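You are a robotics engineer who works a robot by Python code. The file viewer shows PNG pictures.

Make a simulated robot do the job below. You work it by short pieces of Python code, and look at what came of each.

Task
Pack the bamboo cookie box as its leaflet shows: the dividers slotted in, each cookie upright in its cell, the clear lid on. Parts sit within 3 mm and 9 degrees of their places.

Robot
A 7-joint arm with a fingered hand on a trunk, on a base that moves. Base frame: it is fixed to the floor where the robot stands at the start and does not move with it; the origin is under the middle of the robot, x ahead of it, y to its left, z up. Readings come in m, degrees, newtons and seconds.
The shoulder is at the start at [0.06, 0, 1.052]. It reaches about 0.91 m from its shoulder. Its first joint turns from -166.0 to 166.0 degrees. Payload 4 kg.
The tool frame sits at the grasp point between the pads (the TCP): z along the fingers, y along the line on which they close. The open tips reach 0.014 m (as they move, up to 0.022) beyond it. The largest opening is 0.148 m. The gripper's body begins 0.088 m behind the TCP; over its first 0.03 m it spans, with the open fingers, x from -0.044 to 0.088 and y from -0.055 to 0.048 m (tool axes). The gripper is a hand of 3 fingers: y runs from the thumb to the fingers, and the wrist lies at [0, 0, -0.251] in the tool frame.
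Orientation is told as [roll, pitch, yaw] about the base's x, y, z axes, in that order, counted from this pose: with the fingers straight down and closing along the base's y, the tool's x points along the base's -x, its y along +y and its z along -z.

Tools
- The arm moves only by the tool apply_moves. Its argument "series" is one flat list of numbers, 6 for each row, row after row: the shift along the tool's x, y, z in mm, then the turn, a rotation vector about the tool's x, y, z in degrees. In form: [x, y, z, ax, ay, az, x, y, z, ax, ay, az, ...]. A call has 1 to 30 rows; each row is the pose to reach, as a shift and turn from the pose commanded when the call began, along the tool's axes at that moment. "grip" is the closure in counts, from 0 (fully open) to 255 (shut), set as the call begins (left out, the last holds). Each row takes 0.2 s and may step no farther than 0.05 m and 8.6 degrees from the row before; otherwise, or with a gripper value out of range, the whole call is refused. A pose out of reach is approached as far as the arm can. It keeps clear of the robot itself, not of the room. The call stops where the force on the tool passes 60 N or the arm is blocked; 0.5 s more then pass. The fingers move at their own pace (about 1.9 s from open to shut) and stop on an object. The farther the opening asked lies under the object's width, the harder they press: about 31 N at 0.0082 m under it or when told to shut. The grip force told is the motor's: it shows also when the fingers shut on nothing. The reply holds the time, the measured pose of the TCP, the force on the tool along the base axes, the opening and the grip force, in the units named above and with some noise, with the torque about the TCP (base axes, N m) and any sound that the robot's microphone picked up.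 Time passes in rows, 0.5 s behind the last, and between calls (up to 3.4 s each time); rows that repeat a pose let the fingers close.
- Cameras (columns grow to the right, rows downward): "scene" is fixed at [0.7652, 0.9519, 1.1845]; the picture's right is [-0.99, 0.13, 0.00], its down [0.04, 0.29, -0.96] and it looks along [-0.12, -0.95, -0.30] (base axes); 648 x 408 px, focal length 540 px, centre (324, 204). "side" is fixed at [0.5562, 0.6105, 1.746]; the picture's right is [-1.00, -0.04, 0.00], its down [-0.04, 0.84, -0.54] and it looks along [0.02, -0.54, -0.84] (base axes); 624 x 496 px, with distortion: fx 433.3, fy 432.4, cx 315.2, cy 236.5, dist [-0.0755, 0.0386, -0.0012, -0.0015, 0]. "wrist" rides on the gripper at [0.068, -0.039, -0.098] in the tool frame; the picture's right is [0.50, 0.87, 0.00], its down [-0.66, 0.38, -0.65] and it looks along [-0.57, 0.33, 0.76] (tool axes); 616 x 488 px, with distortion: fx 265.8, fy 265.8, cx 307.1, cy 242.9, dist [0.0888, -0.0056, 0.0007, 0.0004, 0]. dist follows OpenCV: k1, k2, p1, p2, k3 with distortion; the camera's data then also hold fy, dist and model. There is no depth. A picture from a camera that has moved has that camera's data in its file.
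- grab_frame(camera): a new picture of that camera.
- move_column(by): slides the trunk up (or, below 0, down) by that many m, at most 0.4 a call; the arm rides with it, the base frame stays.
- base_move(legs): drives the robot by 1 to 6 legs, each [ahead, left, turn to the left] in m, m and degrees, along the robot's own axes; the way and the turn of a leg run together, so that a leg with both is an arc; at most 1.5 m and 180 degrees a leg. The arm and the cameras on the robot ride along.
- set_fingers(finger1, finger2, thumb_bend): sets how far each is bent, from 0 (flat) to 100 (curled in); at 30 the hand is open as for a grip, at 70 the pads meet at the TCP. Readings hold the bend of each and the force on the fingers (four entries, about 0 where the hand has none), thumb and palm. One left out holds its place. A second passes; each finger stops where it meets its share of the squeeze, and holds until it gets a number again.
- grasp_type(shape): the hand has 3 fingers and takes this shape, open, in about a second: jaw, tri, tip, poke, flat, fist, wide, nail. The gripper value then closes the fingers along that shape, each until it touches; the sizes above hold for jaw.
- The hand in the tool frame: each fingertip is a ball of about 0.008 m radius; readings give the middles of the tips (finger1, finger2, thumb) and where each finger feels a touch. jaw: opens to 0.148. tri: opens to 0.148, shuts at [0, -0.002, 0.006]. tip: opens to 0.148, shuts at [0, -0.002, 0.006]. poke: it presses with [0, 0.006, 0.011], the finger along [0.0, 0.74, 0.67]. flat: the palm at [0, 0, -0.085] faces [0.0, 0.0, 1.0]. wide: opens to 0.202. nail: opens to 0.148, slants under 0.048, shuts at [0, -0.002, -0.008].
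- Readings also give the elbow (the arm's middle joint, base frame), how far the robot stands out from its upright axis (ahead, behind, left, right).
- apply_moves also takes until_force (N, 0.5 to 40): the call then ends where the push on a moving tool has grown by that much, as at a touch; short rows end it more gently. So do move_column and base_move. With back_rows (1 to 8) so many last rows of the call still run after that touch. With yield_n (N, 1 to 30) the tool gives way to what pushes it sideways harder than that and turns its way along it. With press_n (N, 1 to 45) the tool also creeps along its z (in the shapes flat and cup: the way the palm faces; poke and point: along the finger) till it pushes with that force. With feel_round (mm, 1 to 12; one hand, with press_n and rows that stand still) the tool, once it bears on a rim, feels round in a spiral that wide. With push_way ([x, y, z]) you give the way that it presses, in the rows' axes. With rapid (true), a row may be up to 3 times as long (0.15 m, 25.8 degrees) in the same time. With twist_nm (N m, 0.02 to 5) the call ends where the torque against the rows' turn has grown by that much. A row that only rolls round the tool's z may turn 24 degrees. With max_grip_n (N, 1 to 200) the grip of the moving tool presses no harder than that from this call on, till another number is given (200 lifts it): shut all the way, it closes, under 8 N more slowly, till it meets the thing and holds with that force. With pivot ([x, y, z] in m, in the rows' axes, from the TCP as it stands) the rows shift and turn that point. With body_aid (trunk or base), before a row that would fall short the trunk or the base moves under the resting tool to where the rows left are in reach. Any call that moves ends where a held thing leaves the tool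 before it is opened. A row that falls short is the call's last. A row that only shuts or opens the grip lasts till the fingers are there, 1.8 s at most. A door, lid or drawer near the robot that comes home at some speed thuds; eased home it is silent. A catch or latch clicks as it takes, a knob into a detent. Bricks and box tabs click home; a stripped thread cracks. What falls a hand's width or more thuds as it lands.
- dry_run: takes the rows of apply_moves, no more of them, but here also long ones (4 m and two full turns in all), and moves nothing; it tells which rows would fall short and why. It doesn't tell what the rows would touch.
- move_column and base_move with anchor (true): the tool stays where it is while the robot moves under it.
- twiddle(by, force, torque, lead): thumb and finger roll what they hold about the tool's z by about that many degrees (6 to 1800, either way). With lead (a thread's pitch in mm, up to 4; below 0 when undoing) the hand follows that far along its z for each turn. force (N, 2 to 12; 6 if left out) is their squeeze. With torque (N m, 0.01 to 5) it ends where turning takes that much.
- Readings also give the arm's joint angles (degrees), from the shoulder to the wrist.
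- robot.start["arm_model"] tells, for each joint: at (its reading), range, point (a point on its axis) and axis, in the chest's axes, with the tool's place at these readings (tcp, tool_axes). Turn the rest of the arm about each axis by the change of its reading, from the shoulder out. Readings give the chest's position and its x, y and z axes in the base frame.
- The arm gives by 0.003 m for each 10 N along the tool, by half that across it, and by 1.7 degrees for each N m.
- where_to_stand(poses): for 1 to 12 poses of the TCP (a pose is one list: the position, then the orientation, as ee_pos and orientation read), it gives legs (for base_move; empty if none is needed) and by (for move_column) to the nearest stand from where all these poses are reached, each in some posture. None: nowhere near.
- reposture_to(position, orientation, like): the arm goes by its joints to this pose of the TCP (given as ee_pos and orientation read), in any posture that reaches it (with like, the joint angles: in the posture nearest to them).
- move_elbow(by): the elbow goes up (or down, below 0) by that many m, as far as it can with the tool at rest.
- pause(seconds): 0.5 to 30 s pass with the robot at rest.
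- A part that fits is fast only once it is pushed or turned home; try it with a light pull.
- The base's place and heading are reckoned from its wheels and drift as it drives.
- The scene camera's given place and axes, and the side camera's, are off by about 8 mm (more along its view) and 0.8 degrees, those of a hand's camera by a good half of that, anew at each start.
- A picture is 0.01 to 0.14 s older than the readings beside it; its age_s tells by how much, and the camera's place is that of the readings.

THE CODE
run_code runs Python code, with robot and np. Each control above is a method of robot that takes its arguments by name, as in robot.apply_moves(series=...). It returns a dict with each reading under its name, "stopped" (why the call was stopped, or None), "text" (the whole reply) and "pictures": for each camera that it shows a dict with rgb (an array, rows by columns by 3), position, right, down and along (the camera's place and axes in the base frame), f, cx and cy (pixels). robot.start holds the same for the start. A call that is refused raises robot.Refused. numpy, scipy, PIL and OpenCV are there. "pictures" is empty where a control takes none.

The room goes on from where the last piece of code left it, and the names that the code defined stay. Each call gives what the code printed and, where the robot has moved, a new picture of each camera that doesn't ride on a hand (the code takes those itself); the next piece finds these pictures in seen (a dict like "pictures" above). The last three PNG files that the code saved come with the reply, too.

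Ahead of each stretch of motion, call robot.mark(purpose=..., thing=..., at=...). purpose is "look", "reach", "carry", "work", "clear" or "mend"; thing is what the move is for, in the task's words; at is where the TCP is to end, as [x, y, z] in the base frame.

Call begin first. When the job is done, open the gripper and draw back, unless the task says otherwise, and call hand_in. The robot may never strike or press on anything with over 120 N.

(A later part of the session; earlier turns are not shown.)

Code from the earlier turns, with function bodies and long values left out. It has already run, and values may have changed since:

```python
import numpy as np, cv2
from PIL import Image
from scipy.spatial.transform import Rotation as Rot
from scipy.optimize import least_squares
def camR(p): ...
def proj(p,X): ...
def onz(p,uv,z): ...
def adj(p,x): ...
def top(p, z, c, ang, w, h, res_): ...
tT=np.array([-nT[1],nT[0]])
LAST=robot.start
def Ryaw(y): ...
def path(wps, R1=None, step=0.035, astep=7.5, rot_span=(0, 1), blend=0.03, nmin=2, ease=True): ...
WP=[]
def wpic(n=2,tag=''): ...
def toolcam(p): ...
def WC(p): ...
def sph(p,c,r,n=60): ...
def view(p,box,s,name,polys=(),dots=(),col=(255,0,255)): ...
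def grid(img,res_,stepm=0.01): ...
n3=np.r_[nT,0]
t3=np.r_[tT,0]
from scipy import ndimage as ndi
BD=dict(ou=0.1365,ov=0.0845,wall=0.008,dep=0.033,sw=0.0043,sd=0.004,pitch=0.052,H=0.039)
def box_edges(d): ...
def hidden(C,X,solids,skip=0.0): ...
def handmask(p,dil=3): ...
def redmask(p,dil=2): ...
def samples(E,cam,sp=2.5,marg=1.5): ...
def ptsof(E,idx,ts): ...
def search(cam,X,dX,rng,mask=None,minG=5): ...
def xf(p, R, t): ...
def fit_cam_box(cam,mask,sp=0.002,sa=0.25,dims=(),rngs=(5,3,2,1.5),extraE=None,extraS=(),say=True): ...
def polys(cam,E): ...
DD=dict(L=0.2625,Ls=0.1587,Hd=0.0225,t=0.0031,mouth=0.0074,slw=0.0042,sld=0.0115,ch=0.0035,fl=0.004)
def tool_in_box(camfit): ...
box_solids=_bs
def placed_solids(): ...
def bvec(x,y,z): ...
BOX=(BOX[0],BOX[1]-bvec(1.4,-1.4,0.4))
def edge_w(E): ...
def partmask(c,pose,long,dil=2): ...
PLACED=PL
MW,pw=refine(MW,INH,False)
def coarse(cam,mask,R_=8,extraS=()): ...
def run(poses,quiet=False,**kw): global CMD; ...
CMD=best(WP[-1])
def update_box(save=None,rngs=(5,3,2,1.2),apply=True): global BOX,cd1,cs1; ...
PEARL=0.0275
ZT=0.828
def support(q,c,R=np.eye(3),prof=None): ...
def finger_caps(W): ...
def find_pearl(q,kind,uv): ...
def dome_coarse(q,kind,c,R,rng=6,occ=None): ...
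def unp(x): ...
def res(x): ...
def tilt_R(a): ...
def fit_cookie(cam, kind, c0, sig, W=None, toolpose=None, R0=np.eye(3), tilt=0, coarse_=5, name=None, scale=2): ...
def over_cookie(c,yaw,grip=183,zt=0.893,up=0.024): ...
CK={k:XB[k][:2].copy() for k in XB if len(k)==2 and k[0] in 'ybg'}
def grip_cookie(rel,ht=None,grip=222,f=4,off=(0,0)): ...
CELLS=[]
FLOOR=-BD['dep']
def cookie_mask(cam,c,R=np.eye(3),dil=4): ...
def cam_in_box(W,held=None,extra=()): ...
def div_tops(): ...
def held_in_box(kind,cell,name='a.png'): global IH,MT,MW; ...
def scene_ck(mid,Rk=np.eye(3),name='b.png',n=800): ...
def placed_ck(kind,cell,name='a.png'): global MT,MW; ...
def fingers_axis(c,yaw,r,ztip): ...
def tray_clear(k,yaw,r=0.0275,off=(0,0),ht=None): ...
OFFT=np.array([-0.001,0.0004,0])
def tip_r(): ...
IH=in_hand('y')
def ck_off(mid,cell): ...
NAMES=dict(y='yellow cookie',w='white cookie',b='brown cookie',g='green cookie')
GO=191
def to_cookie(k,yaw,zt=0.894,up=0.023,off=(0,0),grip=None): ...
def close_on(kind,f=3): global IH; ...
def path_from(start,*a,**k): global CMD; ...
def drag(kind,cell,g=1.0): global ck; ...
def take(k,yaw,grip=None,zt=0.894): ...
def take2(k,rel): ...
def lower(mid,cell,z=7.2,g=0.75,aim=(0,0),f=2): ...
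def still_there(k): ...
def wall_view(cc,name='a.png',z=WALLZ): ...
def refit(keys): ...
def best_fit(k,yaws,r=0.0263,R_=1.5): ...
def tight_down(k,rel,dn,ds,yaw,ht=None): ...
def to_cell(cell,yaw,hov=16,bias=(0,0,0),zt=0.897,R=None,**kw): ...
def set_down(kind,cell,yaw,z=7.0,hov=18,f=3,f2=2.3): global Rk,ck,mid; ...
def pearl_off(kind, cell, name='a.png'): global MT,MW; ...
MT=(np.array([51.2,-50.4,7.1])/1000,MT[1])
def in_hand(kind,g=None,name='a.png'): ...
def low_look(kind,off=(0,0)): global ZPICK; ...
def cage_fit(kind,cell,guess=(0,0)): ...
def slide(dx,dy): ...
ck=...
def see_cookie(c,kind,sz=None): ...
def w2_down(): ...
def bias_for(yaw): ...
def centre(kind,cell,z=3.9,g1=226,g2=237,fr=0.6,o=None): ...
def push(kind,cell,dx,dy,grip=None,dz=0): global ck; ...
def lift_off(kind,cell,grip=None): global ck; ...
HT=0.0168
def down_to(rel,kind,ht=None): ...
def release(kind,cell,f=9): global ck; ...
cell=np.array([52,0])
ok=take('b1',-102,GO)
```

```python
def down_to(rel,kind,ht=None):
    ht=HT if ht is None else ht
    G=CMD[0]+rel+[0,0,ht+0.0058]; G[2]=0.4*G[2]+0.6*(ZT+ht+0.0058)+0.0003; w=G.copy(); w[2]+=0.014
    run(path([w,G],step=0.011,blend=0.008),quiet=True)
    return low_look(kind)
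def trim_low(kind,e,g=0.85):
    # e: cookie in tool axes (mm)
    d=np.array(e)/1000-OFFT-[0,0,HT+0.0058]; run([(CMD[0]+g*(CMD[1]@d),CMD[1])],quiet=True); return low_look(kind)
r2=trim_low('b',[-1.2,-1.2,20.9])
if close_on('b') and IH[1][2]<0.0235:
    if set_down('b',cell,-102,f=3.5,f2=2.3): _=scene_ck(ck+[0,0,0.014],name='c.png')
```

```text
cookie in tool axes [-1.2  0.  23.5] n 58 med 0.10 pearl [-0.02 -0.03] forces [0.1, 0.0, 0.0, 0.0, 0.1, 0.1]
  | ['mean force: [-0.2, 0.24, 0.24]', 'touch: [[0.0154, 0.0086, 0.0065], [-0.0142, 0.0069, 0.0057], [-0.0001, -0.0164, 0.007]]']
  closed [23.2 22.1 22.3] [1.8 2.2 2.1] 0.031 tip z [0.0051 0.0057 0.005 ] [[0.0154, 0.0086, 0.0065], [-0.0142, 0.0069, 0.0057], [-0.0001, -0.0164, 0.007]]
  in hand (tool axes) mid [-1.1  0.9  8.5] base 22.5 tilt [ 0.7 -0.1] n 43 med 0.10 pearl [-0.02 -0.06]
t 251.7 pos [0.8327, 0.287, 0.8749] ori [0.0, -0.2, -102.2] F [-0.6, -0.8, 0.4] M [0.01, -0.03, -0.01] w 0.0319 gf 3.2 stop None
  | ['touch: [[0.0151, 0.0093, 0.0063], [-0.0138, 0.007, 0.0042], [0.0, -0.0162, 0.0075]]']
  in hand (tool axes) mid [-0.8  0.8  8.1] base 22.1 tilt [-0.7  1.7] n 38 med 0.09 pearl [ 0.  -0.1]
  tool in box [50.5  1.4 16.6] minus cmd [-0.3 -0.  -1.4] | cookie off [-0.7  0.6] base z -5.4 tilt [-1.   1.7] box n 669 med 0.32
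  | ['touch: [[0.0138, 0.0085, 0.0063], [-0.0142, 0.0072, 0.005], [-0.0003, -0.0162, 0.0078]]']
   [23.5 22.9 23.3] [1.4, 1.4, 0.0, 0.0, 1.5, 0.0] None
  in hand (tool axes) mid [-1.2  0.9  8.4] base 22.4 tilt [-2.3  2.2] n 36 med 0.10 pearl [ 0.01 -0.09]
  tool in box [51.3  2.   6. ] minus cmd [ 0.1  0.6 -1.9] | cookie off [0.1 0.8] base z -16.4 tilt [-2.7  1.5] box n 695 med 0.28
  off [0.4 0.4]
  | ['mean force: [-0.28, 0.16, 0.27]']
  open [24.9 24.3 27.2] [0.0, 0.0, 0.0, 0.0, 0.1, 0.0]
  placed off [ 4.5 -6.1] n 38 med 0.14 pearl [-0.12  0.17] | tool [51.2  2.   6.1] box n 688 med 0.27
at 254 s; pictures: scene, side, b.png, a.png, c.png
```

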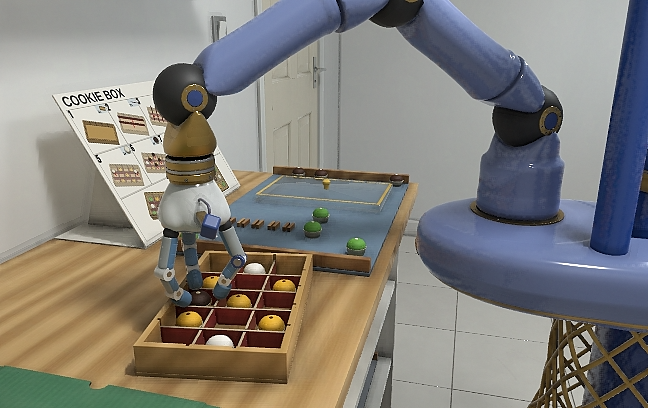

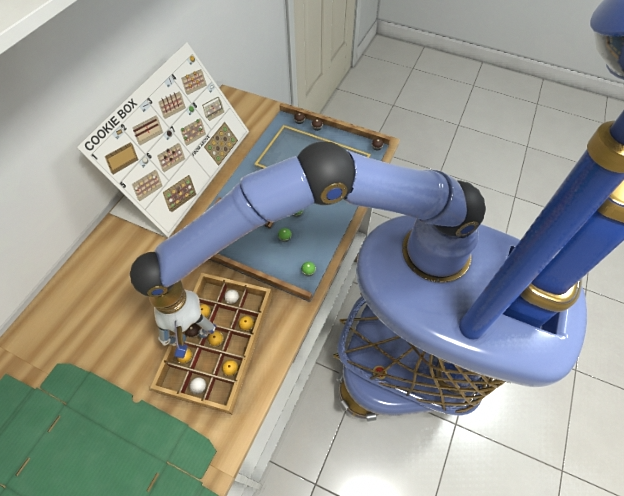

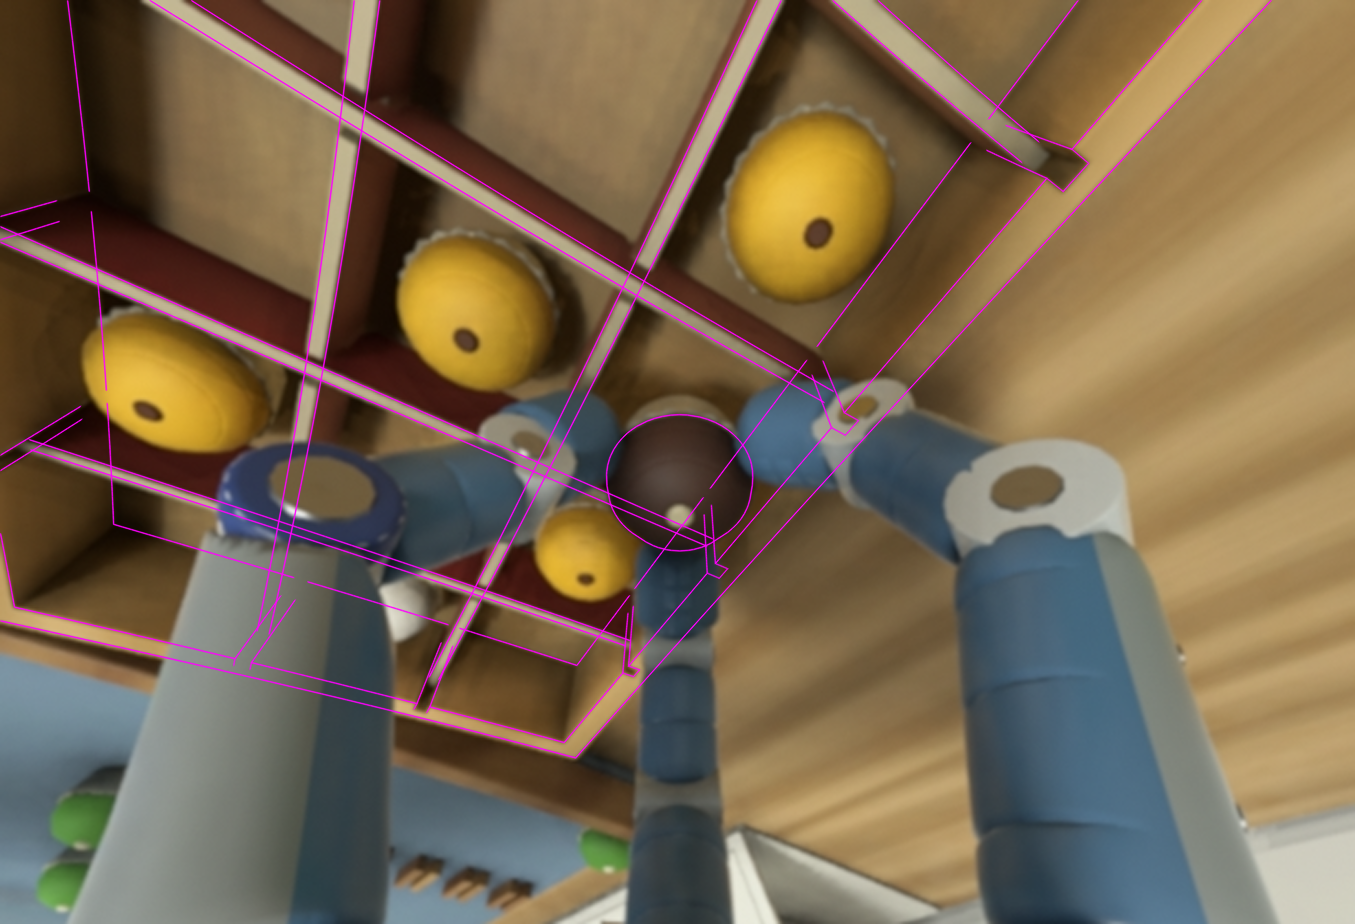

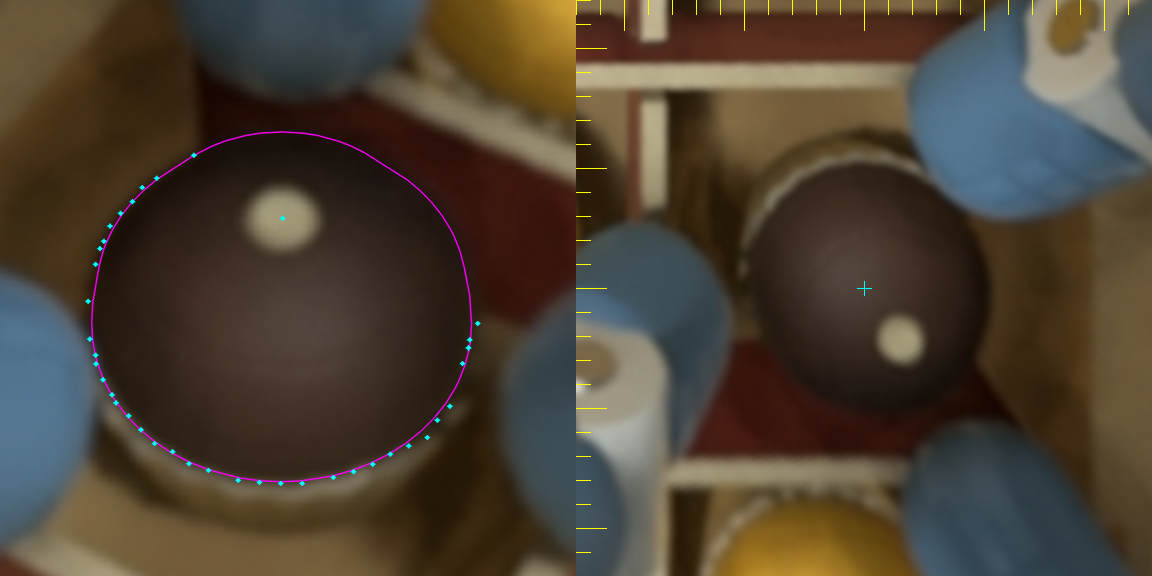

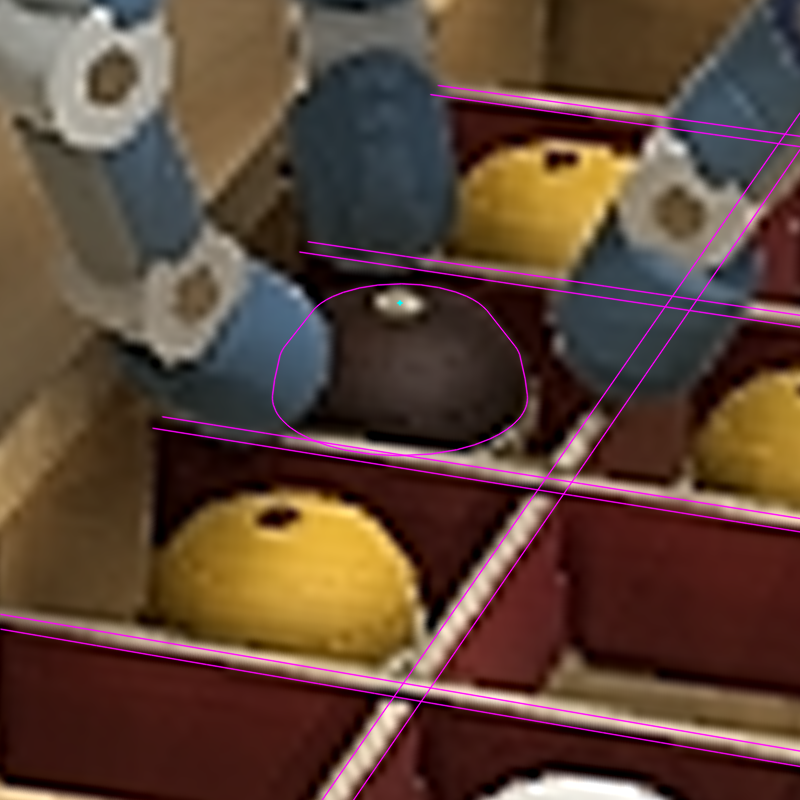

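```python
def centre2(kind,cell,z=4.5,g1=212,g2=232,over=1.5,o=None):
    o=ck[:2]*1000-cell if o is None else np.array(o,float); u=o/np.linalg.norm(o)
    tt,Rt=MT; hc=(tt+Rt@np.array([-0.0016,0.0002,0]))[:2]*1000-cell; a=-hc
    G=CMD[0]+bvec(a[0],a[1],z-tt[2]*1000); robot.mark(purpose='mend',thing=NAMES[kind],at=(G-bvec(*(over*u),0)).tolist())
    run([(G,CMD[1])],grip=g1,max_grip_n=12,quiet=True); print('  ',tip_r(),LAST['finger forces'])
    P0,Rc=CMD
    run([(P0-bvec(*(over*u*s),0),Rc) for s in(0.3,1)],grip=g2,max_grip_n=2,quiet=True); print('  ',tip_r(),LAST['finger forces'])
    return pearl_off(kind,cell,'c.png')
def pearl_off(kind,cell,name='a.png',guess=(0,0)):
    global MW,MT
    W=wpic(3,'cage'); c,info=cam_in_box(W,None,[(kind,cell[0],cell[1])]); MW,MT=c,tool_in_box(c)
    q=top(c,FLOOR+PEARL,np.array(cell)/1000,0,0.048,0.048,0.048/288); o=None
    if kind!='w':
        im=q.astype(np.float32); g={'y':-im[...,0],'g':im[...,2]+im[...,0]*1.0-im[...,1]*0.3,'b':im[...,0]+im[...,1]}[kind]
        f=cv2.GaussianBlur(g,(0,0),9)-cv2.GaussianBlur(g,(0,0),18); yy,xx=np.mgrid[0:288,0:288]
        f[np.hypot(xx-144,yy-144)>48]=-1e9
        if kind!='y': f[cv2.GaussianBlur(im[...,2]-im[...,0],(0,0),3)>0]=-1e9
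        v,u=np.unravel_index(f.argmax(),f.shape); uv=find_pearl(dict(rgb=q),kind,(u,v)); o=np.array([uv[0]-144,144-uv[1]])/6
    print('  pearl',None if o is None else np.round(o,1),'tool',np.round(MT[0]*1000,1),info)
    if name: Image.fromarray(grid(top(c,FLOOR+PEARL,np.array(cell)/1000,0,0.072,0.072,0.0001),0.0001,0.003)).save(name)
    return o
o=centre2('b',cell)
```

```text
| ['touch: [-, -, [0.005, -0.0256, 0.0148]]']
   [20.7 20.1 23.8] [0.0, 0.1, 0.0, 0.1, 6.1, 0.0]
  | ['touch: [-, -, [0.001, -0.0236, 0.0138]]']
   [20.7 20.1 22.9] [0.1, 0.0, 0.1, 0.0, 2.1, 0.0]
  pearl [ 3.  -4.3] tool [48.8  3.   4.5] box n 699 med 0.25
at 261 s; pictures: scene, side, c.png
```

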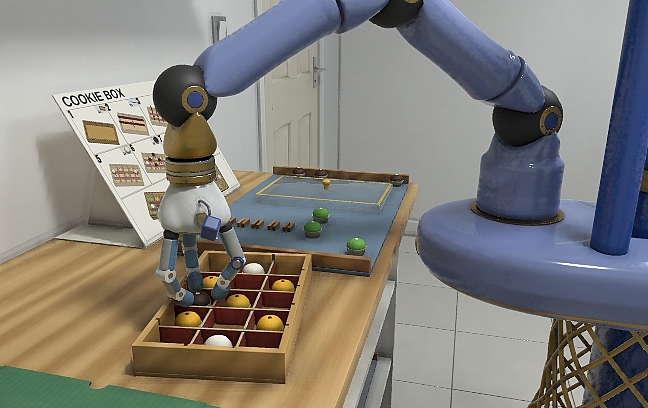

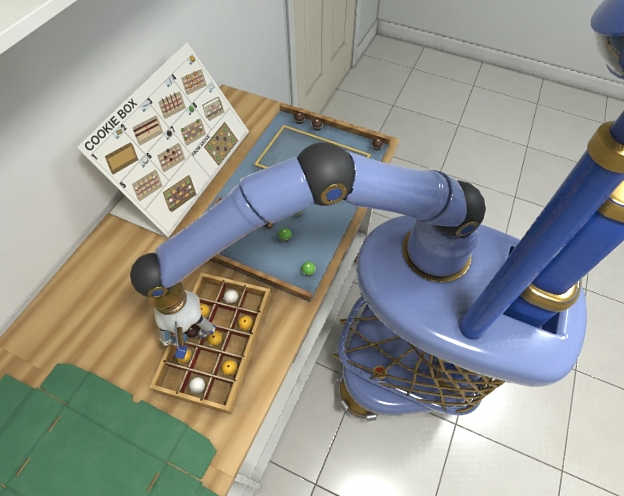

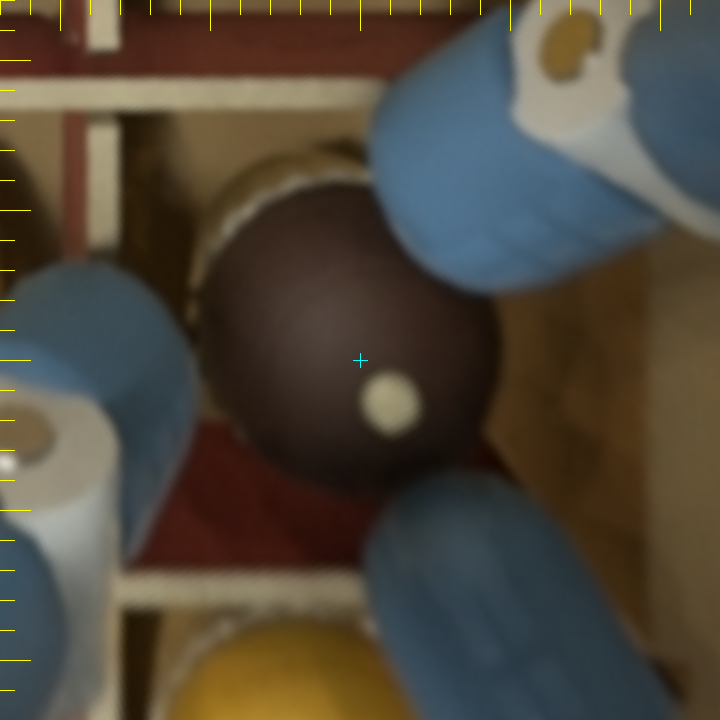

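```python
update_box()
P0,Rc=CMD; hc=(MT[0]+MT[1]@np.array([-0.0016,0.0002,0]))[:2]*1000-cell; a=np.array([1.6,-2.3])-hc; print(hc,a)
robot.mark(purpose='mend',thing='brown cookie',at=(P0+bvec(a[0],a[1],-0.6)).tolist())
run([(P0+bvec(0,0,2.2),Rc),(P0+bvec(a[0]*.5,a[1]*.5,2.5),Rc),(P0+bvec(a[0],a[1],1.8),Rc),(P0+bvec(a[0],a[1],-0.4),Rc)],grip=222,max_grip_n=2,quiet=True)
print(tip_r(),LAST['finger forces']); o=pearl_off('b',cell,'c.png')
```

```text
box moved [ 1.83 -0.03] -0.05 med 0.1 656
[-2.96773883  1.39245112] [ 4.56773883 -3.69245112]
[18.2 16.9 16.9] [0.0, 0.1, 0.0, 0.0, 0.0, 0.1]
  pearl [ 3.  -4.5] tool [53.3 -1.2  4.5] box n 661 med 0.26
at 264 s; pictures: scene, side, c.png
```

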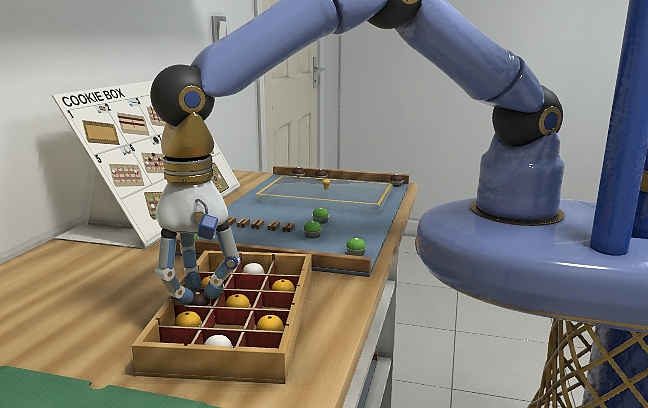

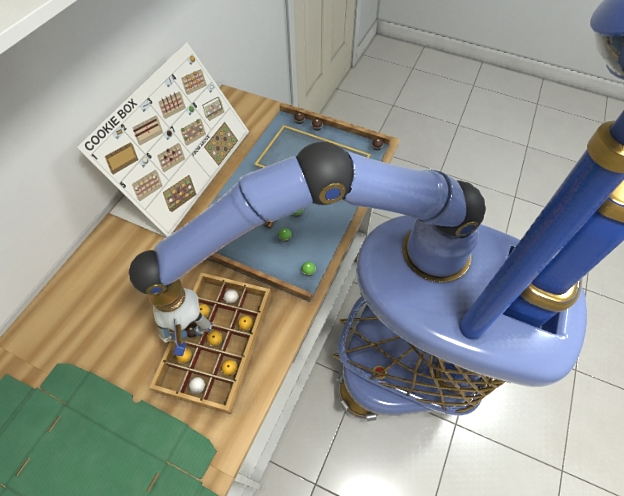

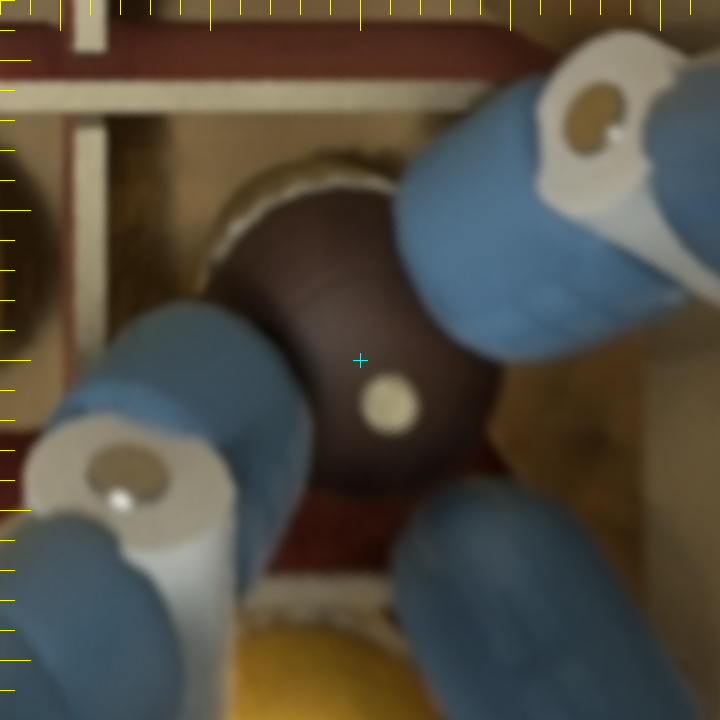

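```python
def push(kind,cell,dx,dy,grip=None,dz=0):
    P0,Rc=CMD; kw={} if grip is None else dict(grip=grip)
    robot.mark(purpose='mend',thing=NAMES[kind],at=(P0+bvec(dx,dy,dz)).tolist())
    run([(P0+bvec(dx*s,dy*s,dz*min(1,2*s)),Rc) for s in(0.25,0.7,1)],quiet=True,**kw); print('  ',tip_r(),LAST['finger forces'])
    return pearl_off(kind,cell,'c.png')
o=push('b',cell,-2.9,4.3,grip=228)
```

```text
| ['touch: [[0.0096, 0.006, 0.0124], -, -]']
   [16.8 16.  15.5] [0.5, 0.1, 0.0, 0.0, 0.2, 0.0]
  pearl [-0.6  2. ] tool [49.8  4.3  5. ] box n 661 med 0.16
at 266 s; pictures: scene, side, c.png
```

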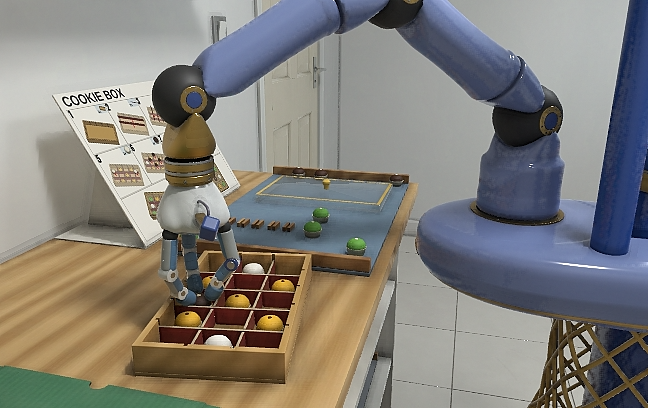

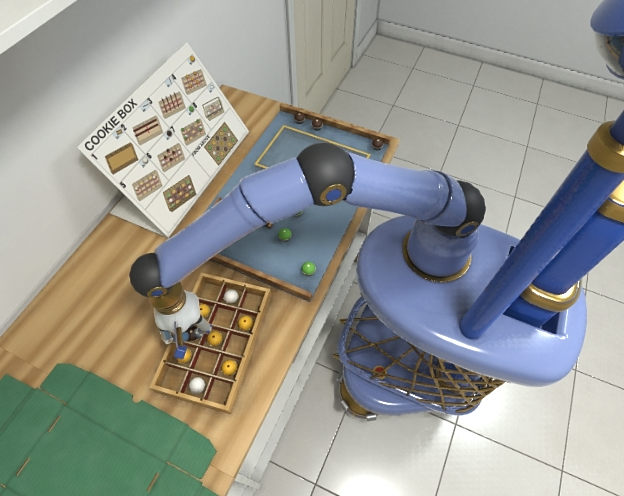

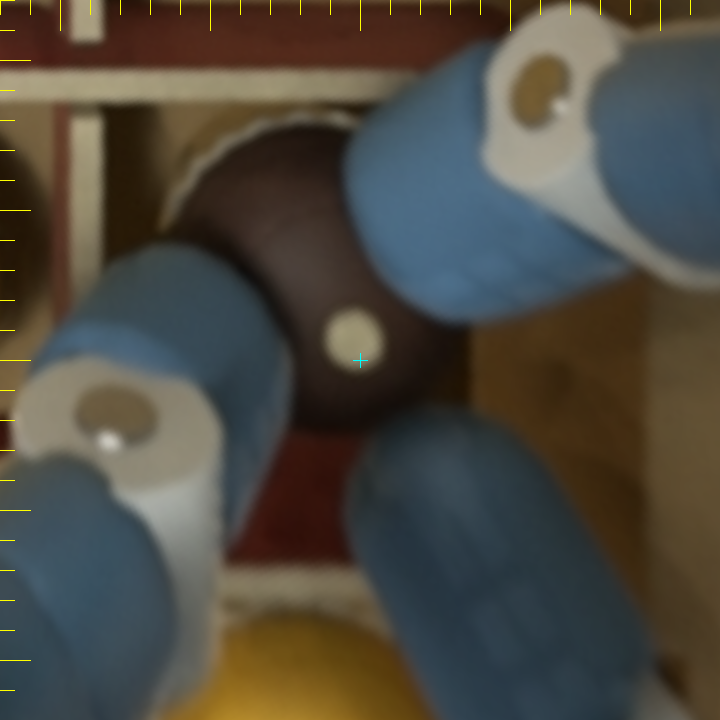

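```python
def div_segs():
    E=[]; z=FLOOR+DD['Hd']
    for s in(-1.6,1.6):
        for x in(-26,26):
            for a,b in[(-126,-83),(-73,-31),(-21,21),(31,73),(83,126)]: E.append([[(x+s)/1000,a/1000,z],[(x+s)/1000,b/1000,z]])
        for y in(-78,-26,26,78):
            for a,b in[(-74,-29),(-23,23),(29,74)]: E.append([[a/1000,(y+s)/1000,z],[b/1000,(y+s)/1000,z]])
    return np.array(E)
DS=div_segs()
def ridge_pts(c,mask):
    # middles of the pale divider tops
    z=FLOOR+DD['Hd']; X=[];N=[]
    for x in(-26,26):
        for y in np.arange(-124,125,3.):
            if np.abs(np.array([-78,-26,26,78])-y).min()>6: X.append([x,y]);N.append([1,0])
    for y in(-78,-26,26,78):
        for x in np.arange(-72,73,3.):
            if abs(abs(x)-26)>4: X.append([x,y]);N.append([0,1])
    X=np.c_[np.array(X)/1000,np.full(len(X),z)]; N=np.c_[N,np.zeros(len(N))].astype(float)
    cc=(X-c['position'])@camR(c); ok=(cc[:,2]>0.03)&(np.hypot(cc[:,0],cc[:,1])<1.35*cc[:,2])&(np.linalg.norm(cc,axis=1)<0.2)&~hidden(c['position'],X,box_solids(BD),0.0045); X,N=X[ok],N[ok]
    s=np.arange(-5,5.01,0.1)/1000; uv=proj(c,(X[:,None]+s[None,:,None]*N[:,None]).reshape(-1,3)).reshape(len(X),len(s),2)
    a=c['rgb'].astype(np.float32); g=a[...,2]+0.5*a[...,1]
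    h,w=g.shape; ok=(uv[...,0].min(1)>1)&(uv[...,0].max(1)<w-2)&(uv[...,1].min(1)>1)&(uv[...,1].max(1)<h-2)
    v=ndi.map_coordinates(g,[uv[...,1],uv[...,0]],order=1,mode='nearest'); ok&=ndi.map_coordinates(mask.astype(float),[uv[...,1],uv[...,0]],order=1,mode='nearest')[:,15:-15].max(1)<0.1
    gr=np.gradient(ndi.gaussian_filter1d(v,2,axis=1),axis=1); up=gr[:,:-32]; dn=-gr[:,32:]
    sc=np.sqrt(np.clip(up,0,None)*np.clip(dn,0,None)); i=sc.argmax(1); ok&=(sc.max(1)>1.2)&(i>0)&(i<sc.shape[1]-1)
    return X[ok],N[ok],uv[np.arange(len(X)),i+16][ok]
def cam_in_box(W,held=None,extra=()):
    c=xf(WC(W),*BOX); c00=c; t,R=toolcam(W); ct=xf(WC(W),R,t)
    def base(c,d):
        mk=handmask(W,2)
        if held is not None: mk|=cookie_mask(ct,held[1],held[0])
        for k,x,y in list(CELLS)+list(extra): mk|=cookie_mask(c,np.array([x/1000,y/1000,FLOOR]),dil=d)
        return mk
    c,d=coarse(c,base(c,9)|redmask(W,7),6,extraS=placed_solids()); mk0=base(c,4)
    c,_,m,r=fit_cam_box(c,mk0|redmask(W,7),rngs=(3,2),extraS=placed_solids(),say=False)
    mk=mk0.copy()
    for pp,lg in PLACED: mk|=partmask(c,pp,lg,3)
    E=box_edges(BD); x=np.zeros(6)
    fm=np.zeros(mk.shape,np.uint8)
    for a,b,r_ in finger_caps(W):
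        if min(a[2],b[2])>-0.06: cv2.fillConvexPoly(fm,cv2.convexHull(np.round(np.vstack([sph(ct,a,r_+0.001),sph(ct,b,r_+0.001)])).astype(np.int32)),1)
    a=cv2.GaussianBlur(W['rgb'],(0,0),0.8).astype(float); fm=(fm>0)|ndi.binary_dilation(ndi.binary_opening(a[...,2]>a[...,0]*0.93,iterations=2),iterations=2)
    if held is not None: fm|=cookie_mask(ct,held[1],held[0])
    for rng in(3,2,1.5):
        cc=adj(c,x); idx,ts=samples(E,cc,2.0,1.2); X=ptsof(E,idx,ts); dX=E[idx,1]-E[idx,0]; dX/=np.linalg.norm(dX,axis=1,keepdims=True)
        m,n,ok,g=search(cc,X,dX,rng,mk); ok&=~hidden(cc['position'],X,box_solids(BD)+placed_solids(),0.0045)
        X,m,n,wt=X[ok],m[ok],n[ok],np.clip(g[ok]/20,0.3,1)*edge_w(E)[idx[ok]]
        XD,ND,UD=ridge_pts(cc,fm)
        def dres(cc): return ((onz(cc,UD,XD[0,2])-XD)*ND).sum(1)*1000
        def res(x):
            cc=adj(c,x); r=((proj(cc,X)-m)*n).sum(1)/0.5; rd=dres(cc)/0.5
            return np.r_[np.sign(r)*np.sqrt(np.log1p(r*r))*wt,np.sign(rd)*np.sqrt(np.log1p(rd*rd))*1.3,x[:3]/0.003*2,Rot.from_matrix(camR(cc)@camR(c00).T).as_rotvec()/np.radians(0.25)*3]
        x=least_squares(res,x,x_scale=0.001).x
    c=adj(c,x); r=((proj(c,X)-m)*n).sum(1)
    return c,'box n %d med %.2f div n %d med %.2f'%(len(r),np.median(np.abs(r)),len(XD),np.median(np.abs(dres(c))))
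import time; t0=time.time()
for W in WP[-2:]:
    c,info=cam_in_box(W,None,[('b',52,0)]); q=top(c,FLOOR+PEARL,cell/1000,0,0.048,0.048,0.048/288)
    uv=find_pearl(dict(rgb=q),'b',(160,170) if W is WP[-2] else (140,132)); print(np.round(tool_in_box(c)[0]*1000,1),np.round(np.array([uv[0]-144,144-uv[1]])/6,1),info,time.time()-t0)
view(c,(0,0,616,420),2.2,'b.png',polys(c,box_edges(BD))+polys(c,div_tops())); None
```

```text
[53.8 -0.8  3.7] [ 3.2 -3.7] box n 659 med 0.33 div n 115 med 0.27 1.6266343593597412
[50.4  4.1  4.1] [-0.3  2.2] box n 708 med 0.31 div n 122 med 0.39 3.5234432220458984
at 266 s; pictures: b.png
```

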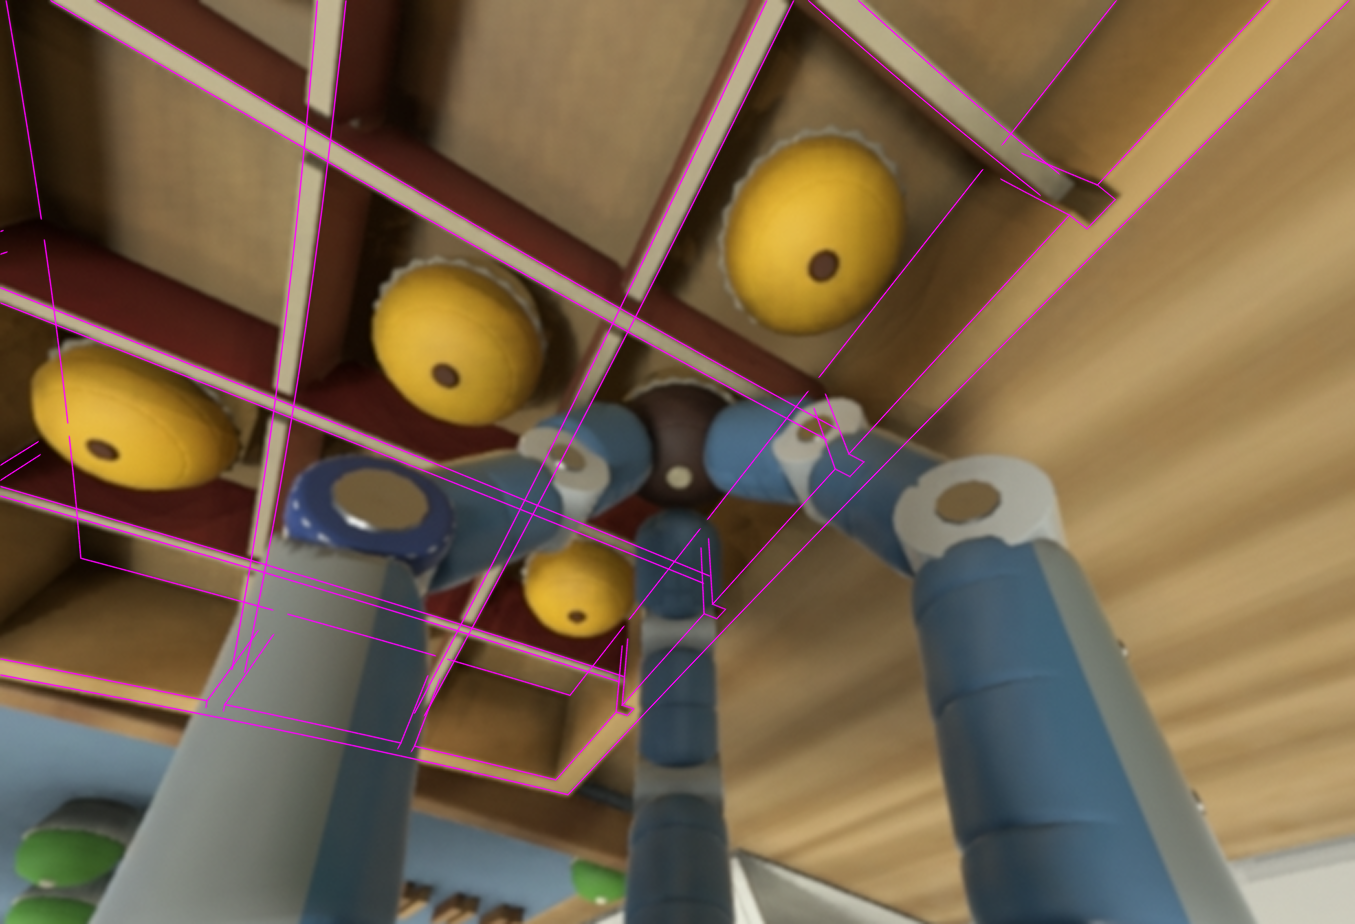

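```python
o=push('b',cell,0.5,-2.1)
if np.linalg.norm(o)<1.6: lift_off('b',cell,216)
```

```text
[16.8 16.  15.5] [0.4, 0.0, 0.1, 0.0, 0.1, 0.0]
  pearl [0.1 0.5] tool [52.   1.3  4.2] box n 670 med 0.34 div n 115 med 0.30
  placed off [0.1 0.3] n 37 med 0.09 pearl [ 0.08 -0.07] | tool [51.2  1.6 27.8] box n 706 med 0.29 div n 104 med 0.29
at 268 s; pictures: scene, side, c.png, a.png
```

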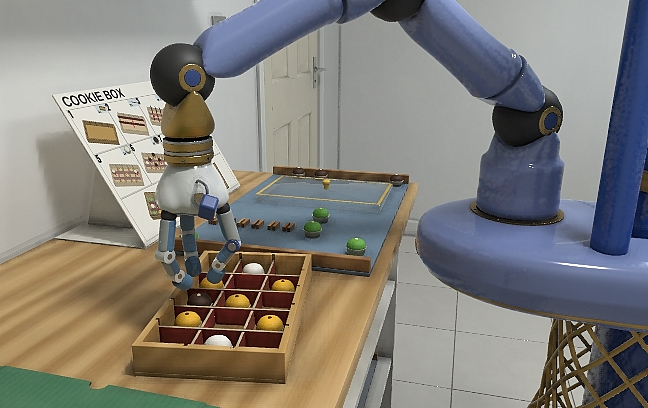

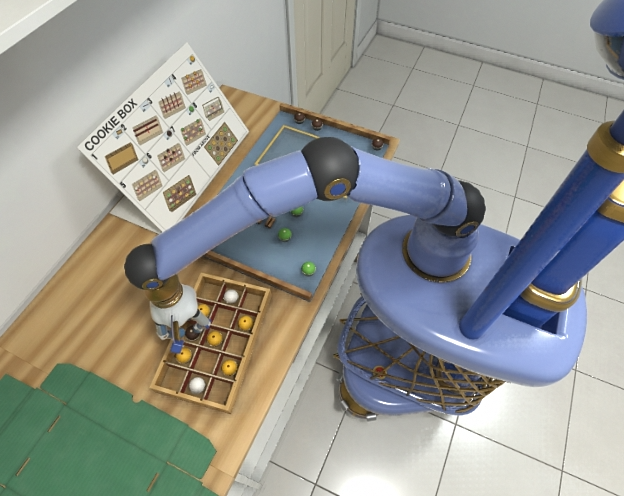

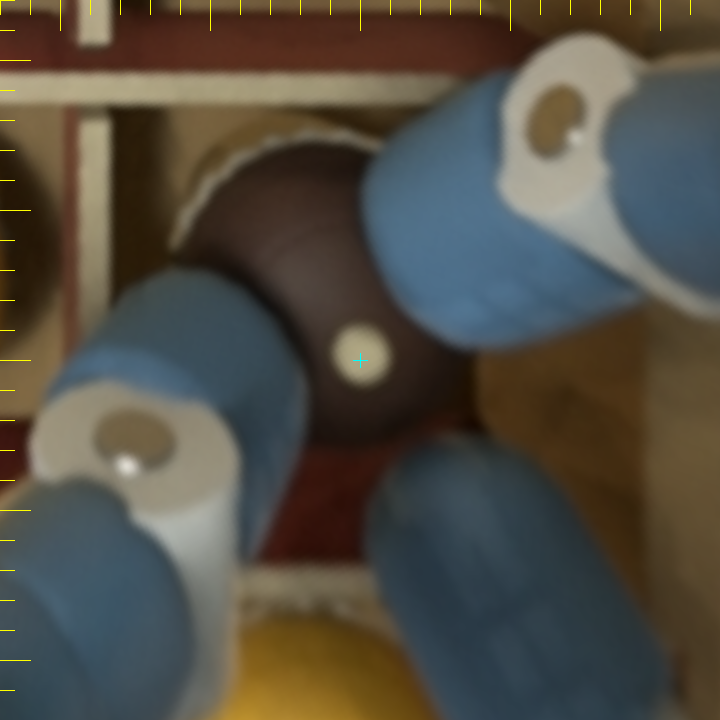

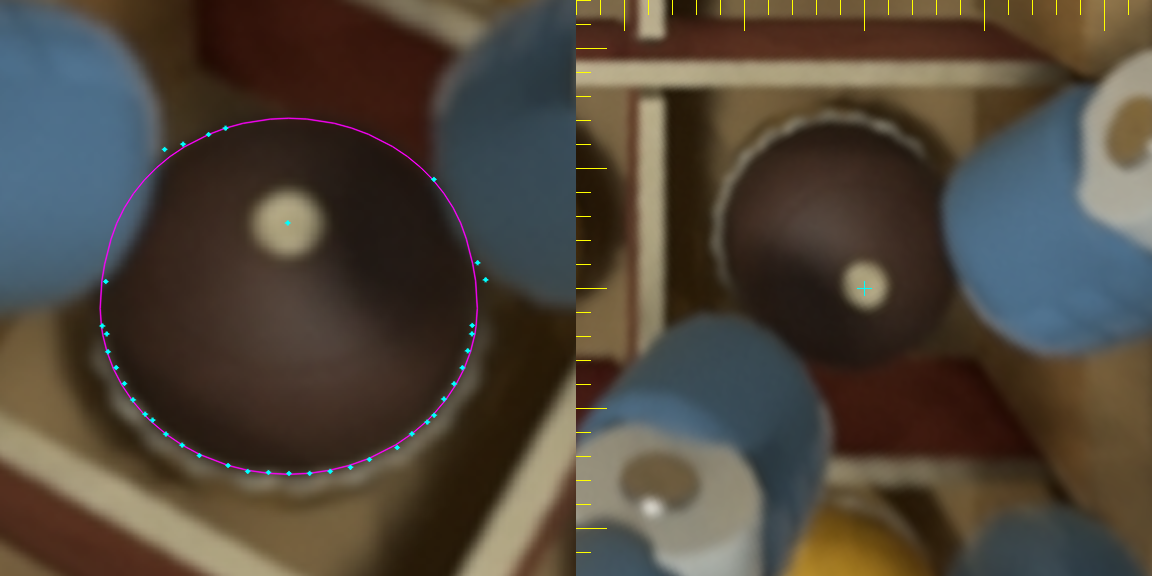

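```python
CELLS.append(('b',52,0)); CK.pop('b1'); still_there('b2')
cc,rel=to_cookie('b2',-82,grip=GO+1,off=tT*0.002,zt=0.90)
wall_view(cc)
```

```text
side cam b2 [-1.5  4.3] n 32 med 0.54 pearl [-0.06 -0.12]
t 272.4 pos [0.4125, -0.303, 0.8724] ori [0.3, 0.0, -82.3] F [-0.5, -0.9, -0.5] M [0.01, 0.0, 0.01] w 0.035 gf 0.0 stop None
  cookie [ 0.4114 -0.3042  0.8278] from tool [ -1.4  -2.3 -44.8] tool-cmd [ 0. -1. -1.] n 44 med 0.12 pearl [0.05 0.01]
at 272 s; pictures: scene, side, d.png, a.png
```

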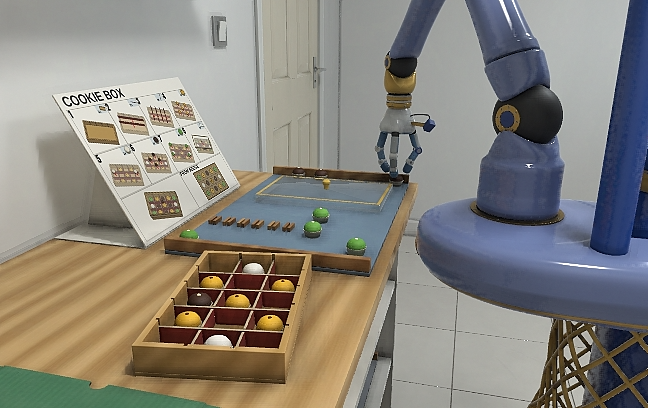

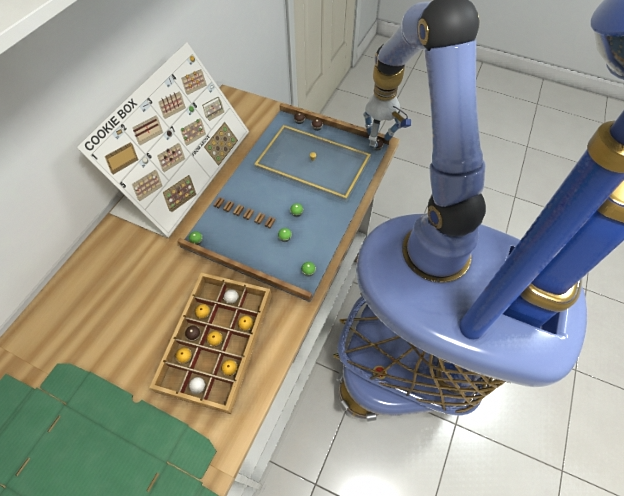

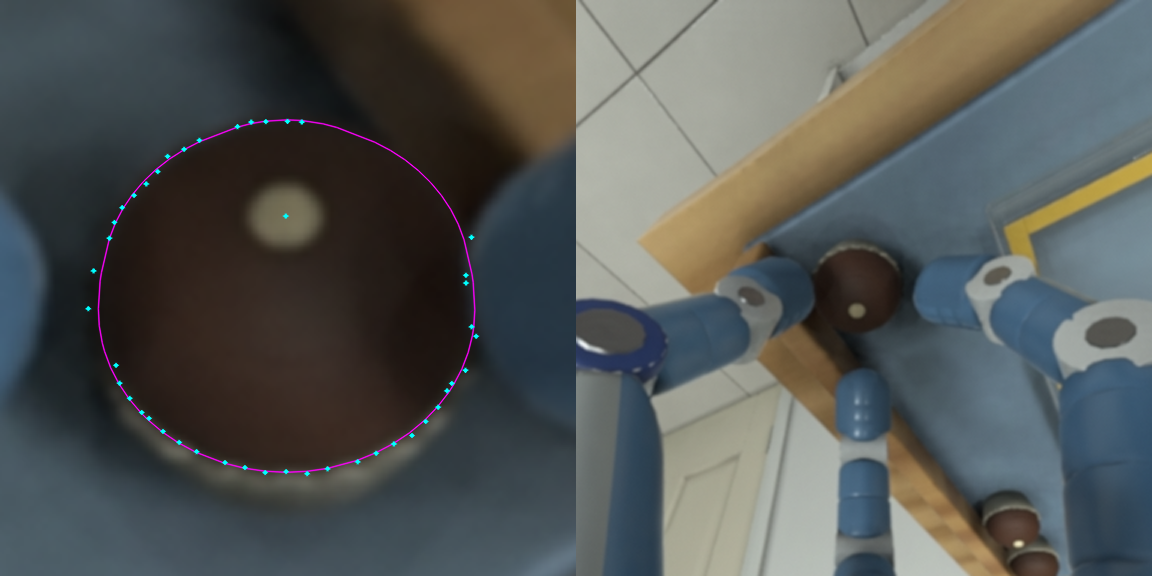

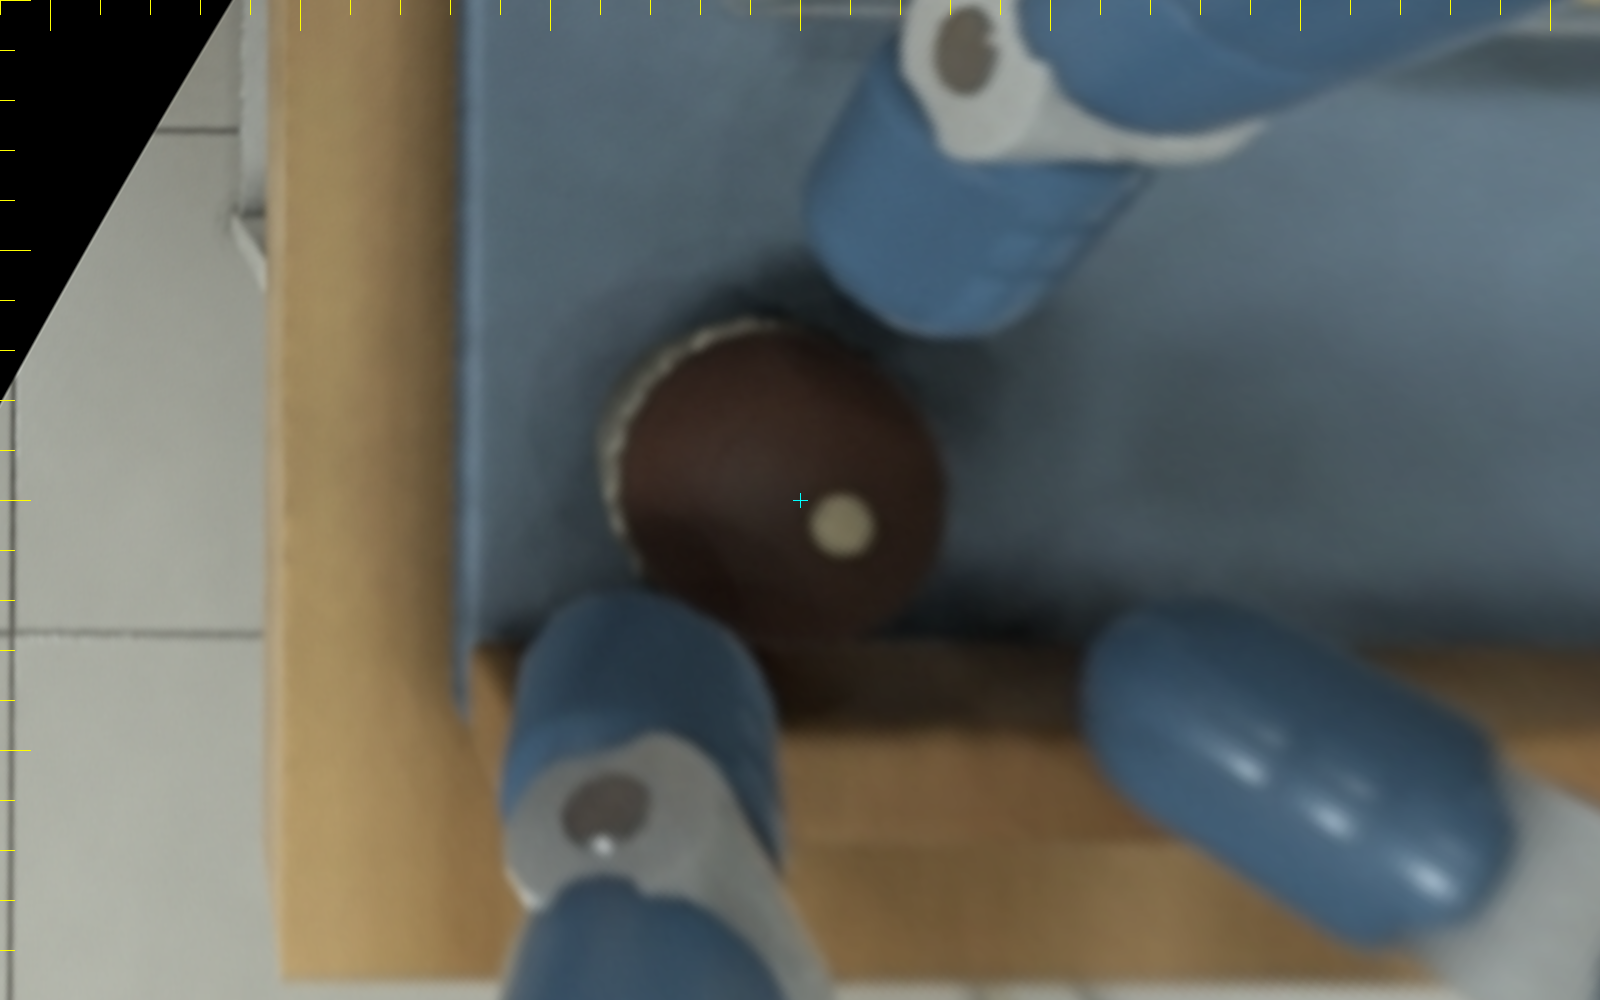

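```python
def tight_down(k,rel,dn,ds,yaw,ht=None,tol=0.0026):
    ht=HT if ht is None else ht; off=(n3*dn+t3*ds)/1000; R=Ryaw(yaw)
    G=CMD[0]+rel-R@OFFT+off+[0,0,ht+0.0058]; G[2]=0.5*G[2]+0.5*(ZT+ht+0.0058)+0.0002; w=G.copy(); w[2]+=0.016
    run(path([w,G],R,step=0.009,blend=0.005,rot_span=(0,0.4)),until_force=3,quiet=True); print('  ',LAST['stopped'],LAST['force'])
    r2=low_look(k[0],off); e=r2-CMD[1]@OFFT; print('  cookie from hand centre (n,s)',np.round([e@n3*1000,e@t3*1000],1))
    return LAST['stopped'] is None and max(LAST['finger forces'])<1.0 and np.linalg.norm(e[:2])<tol and abs(-r2[2]-ht-0.0058)<0.0012
def release(kind,cell,f=2):
    global ck
    robot.mark(purpose='clear',thing=NAMES[kind],at=CMD[0].tolist())
    run([CMD],grip=GO-1,max_grip_n=f,quiet=True); print('  open',tip_r(),LAST['finger forces'])
    ck=placed_ck(kind,cell); return True
cell=np.array([-52,0])
if tight_down('b2',rel,0,1.8,-82) and close_on('b') and IH[1][2]<0.0237:
    set_down('b',cell,-42,z=7.2,f=3.5,f2=2.0)
```

```text
None [0.2, -0.4, 0.2]
  cookie in tool axes [-3.6 -0.9 22.6] n 44 med 0.16 pearl [0.22 0.08] forces [0.0, 0.0, 0.1, 0.0, 0.0, 0.0]
  cookie from hand centre (n,s) [ 0.2 -2.9]
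at 274 s; pictures: scene, side
```

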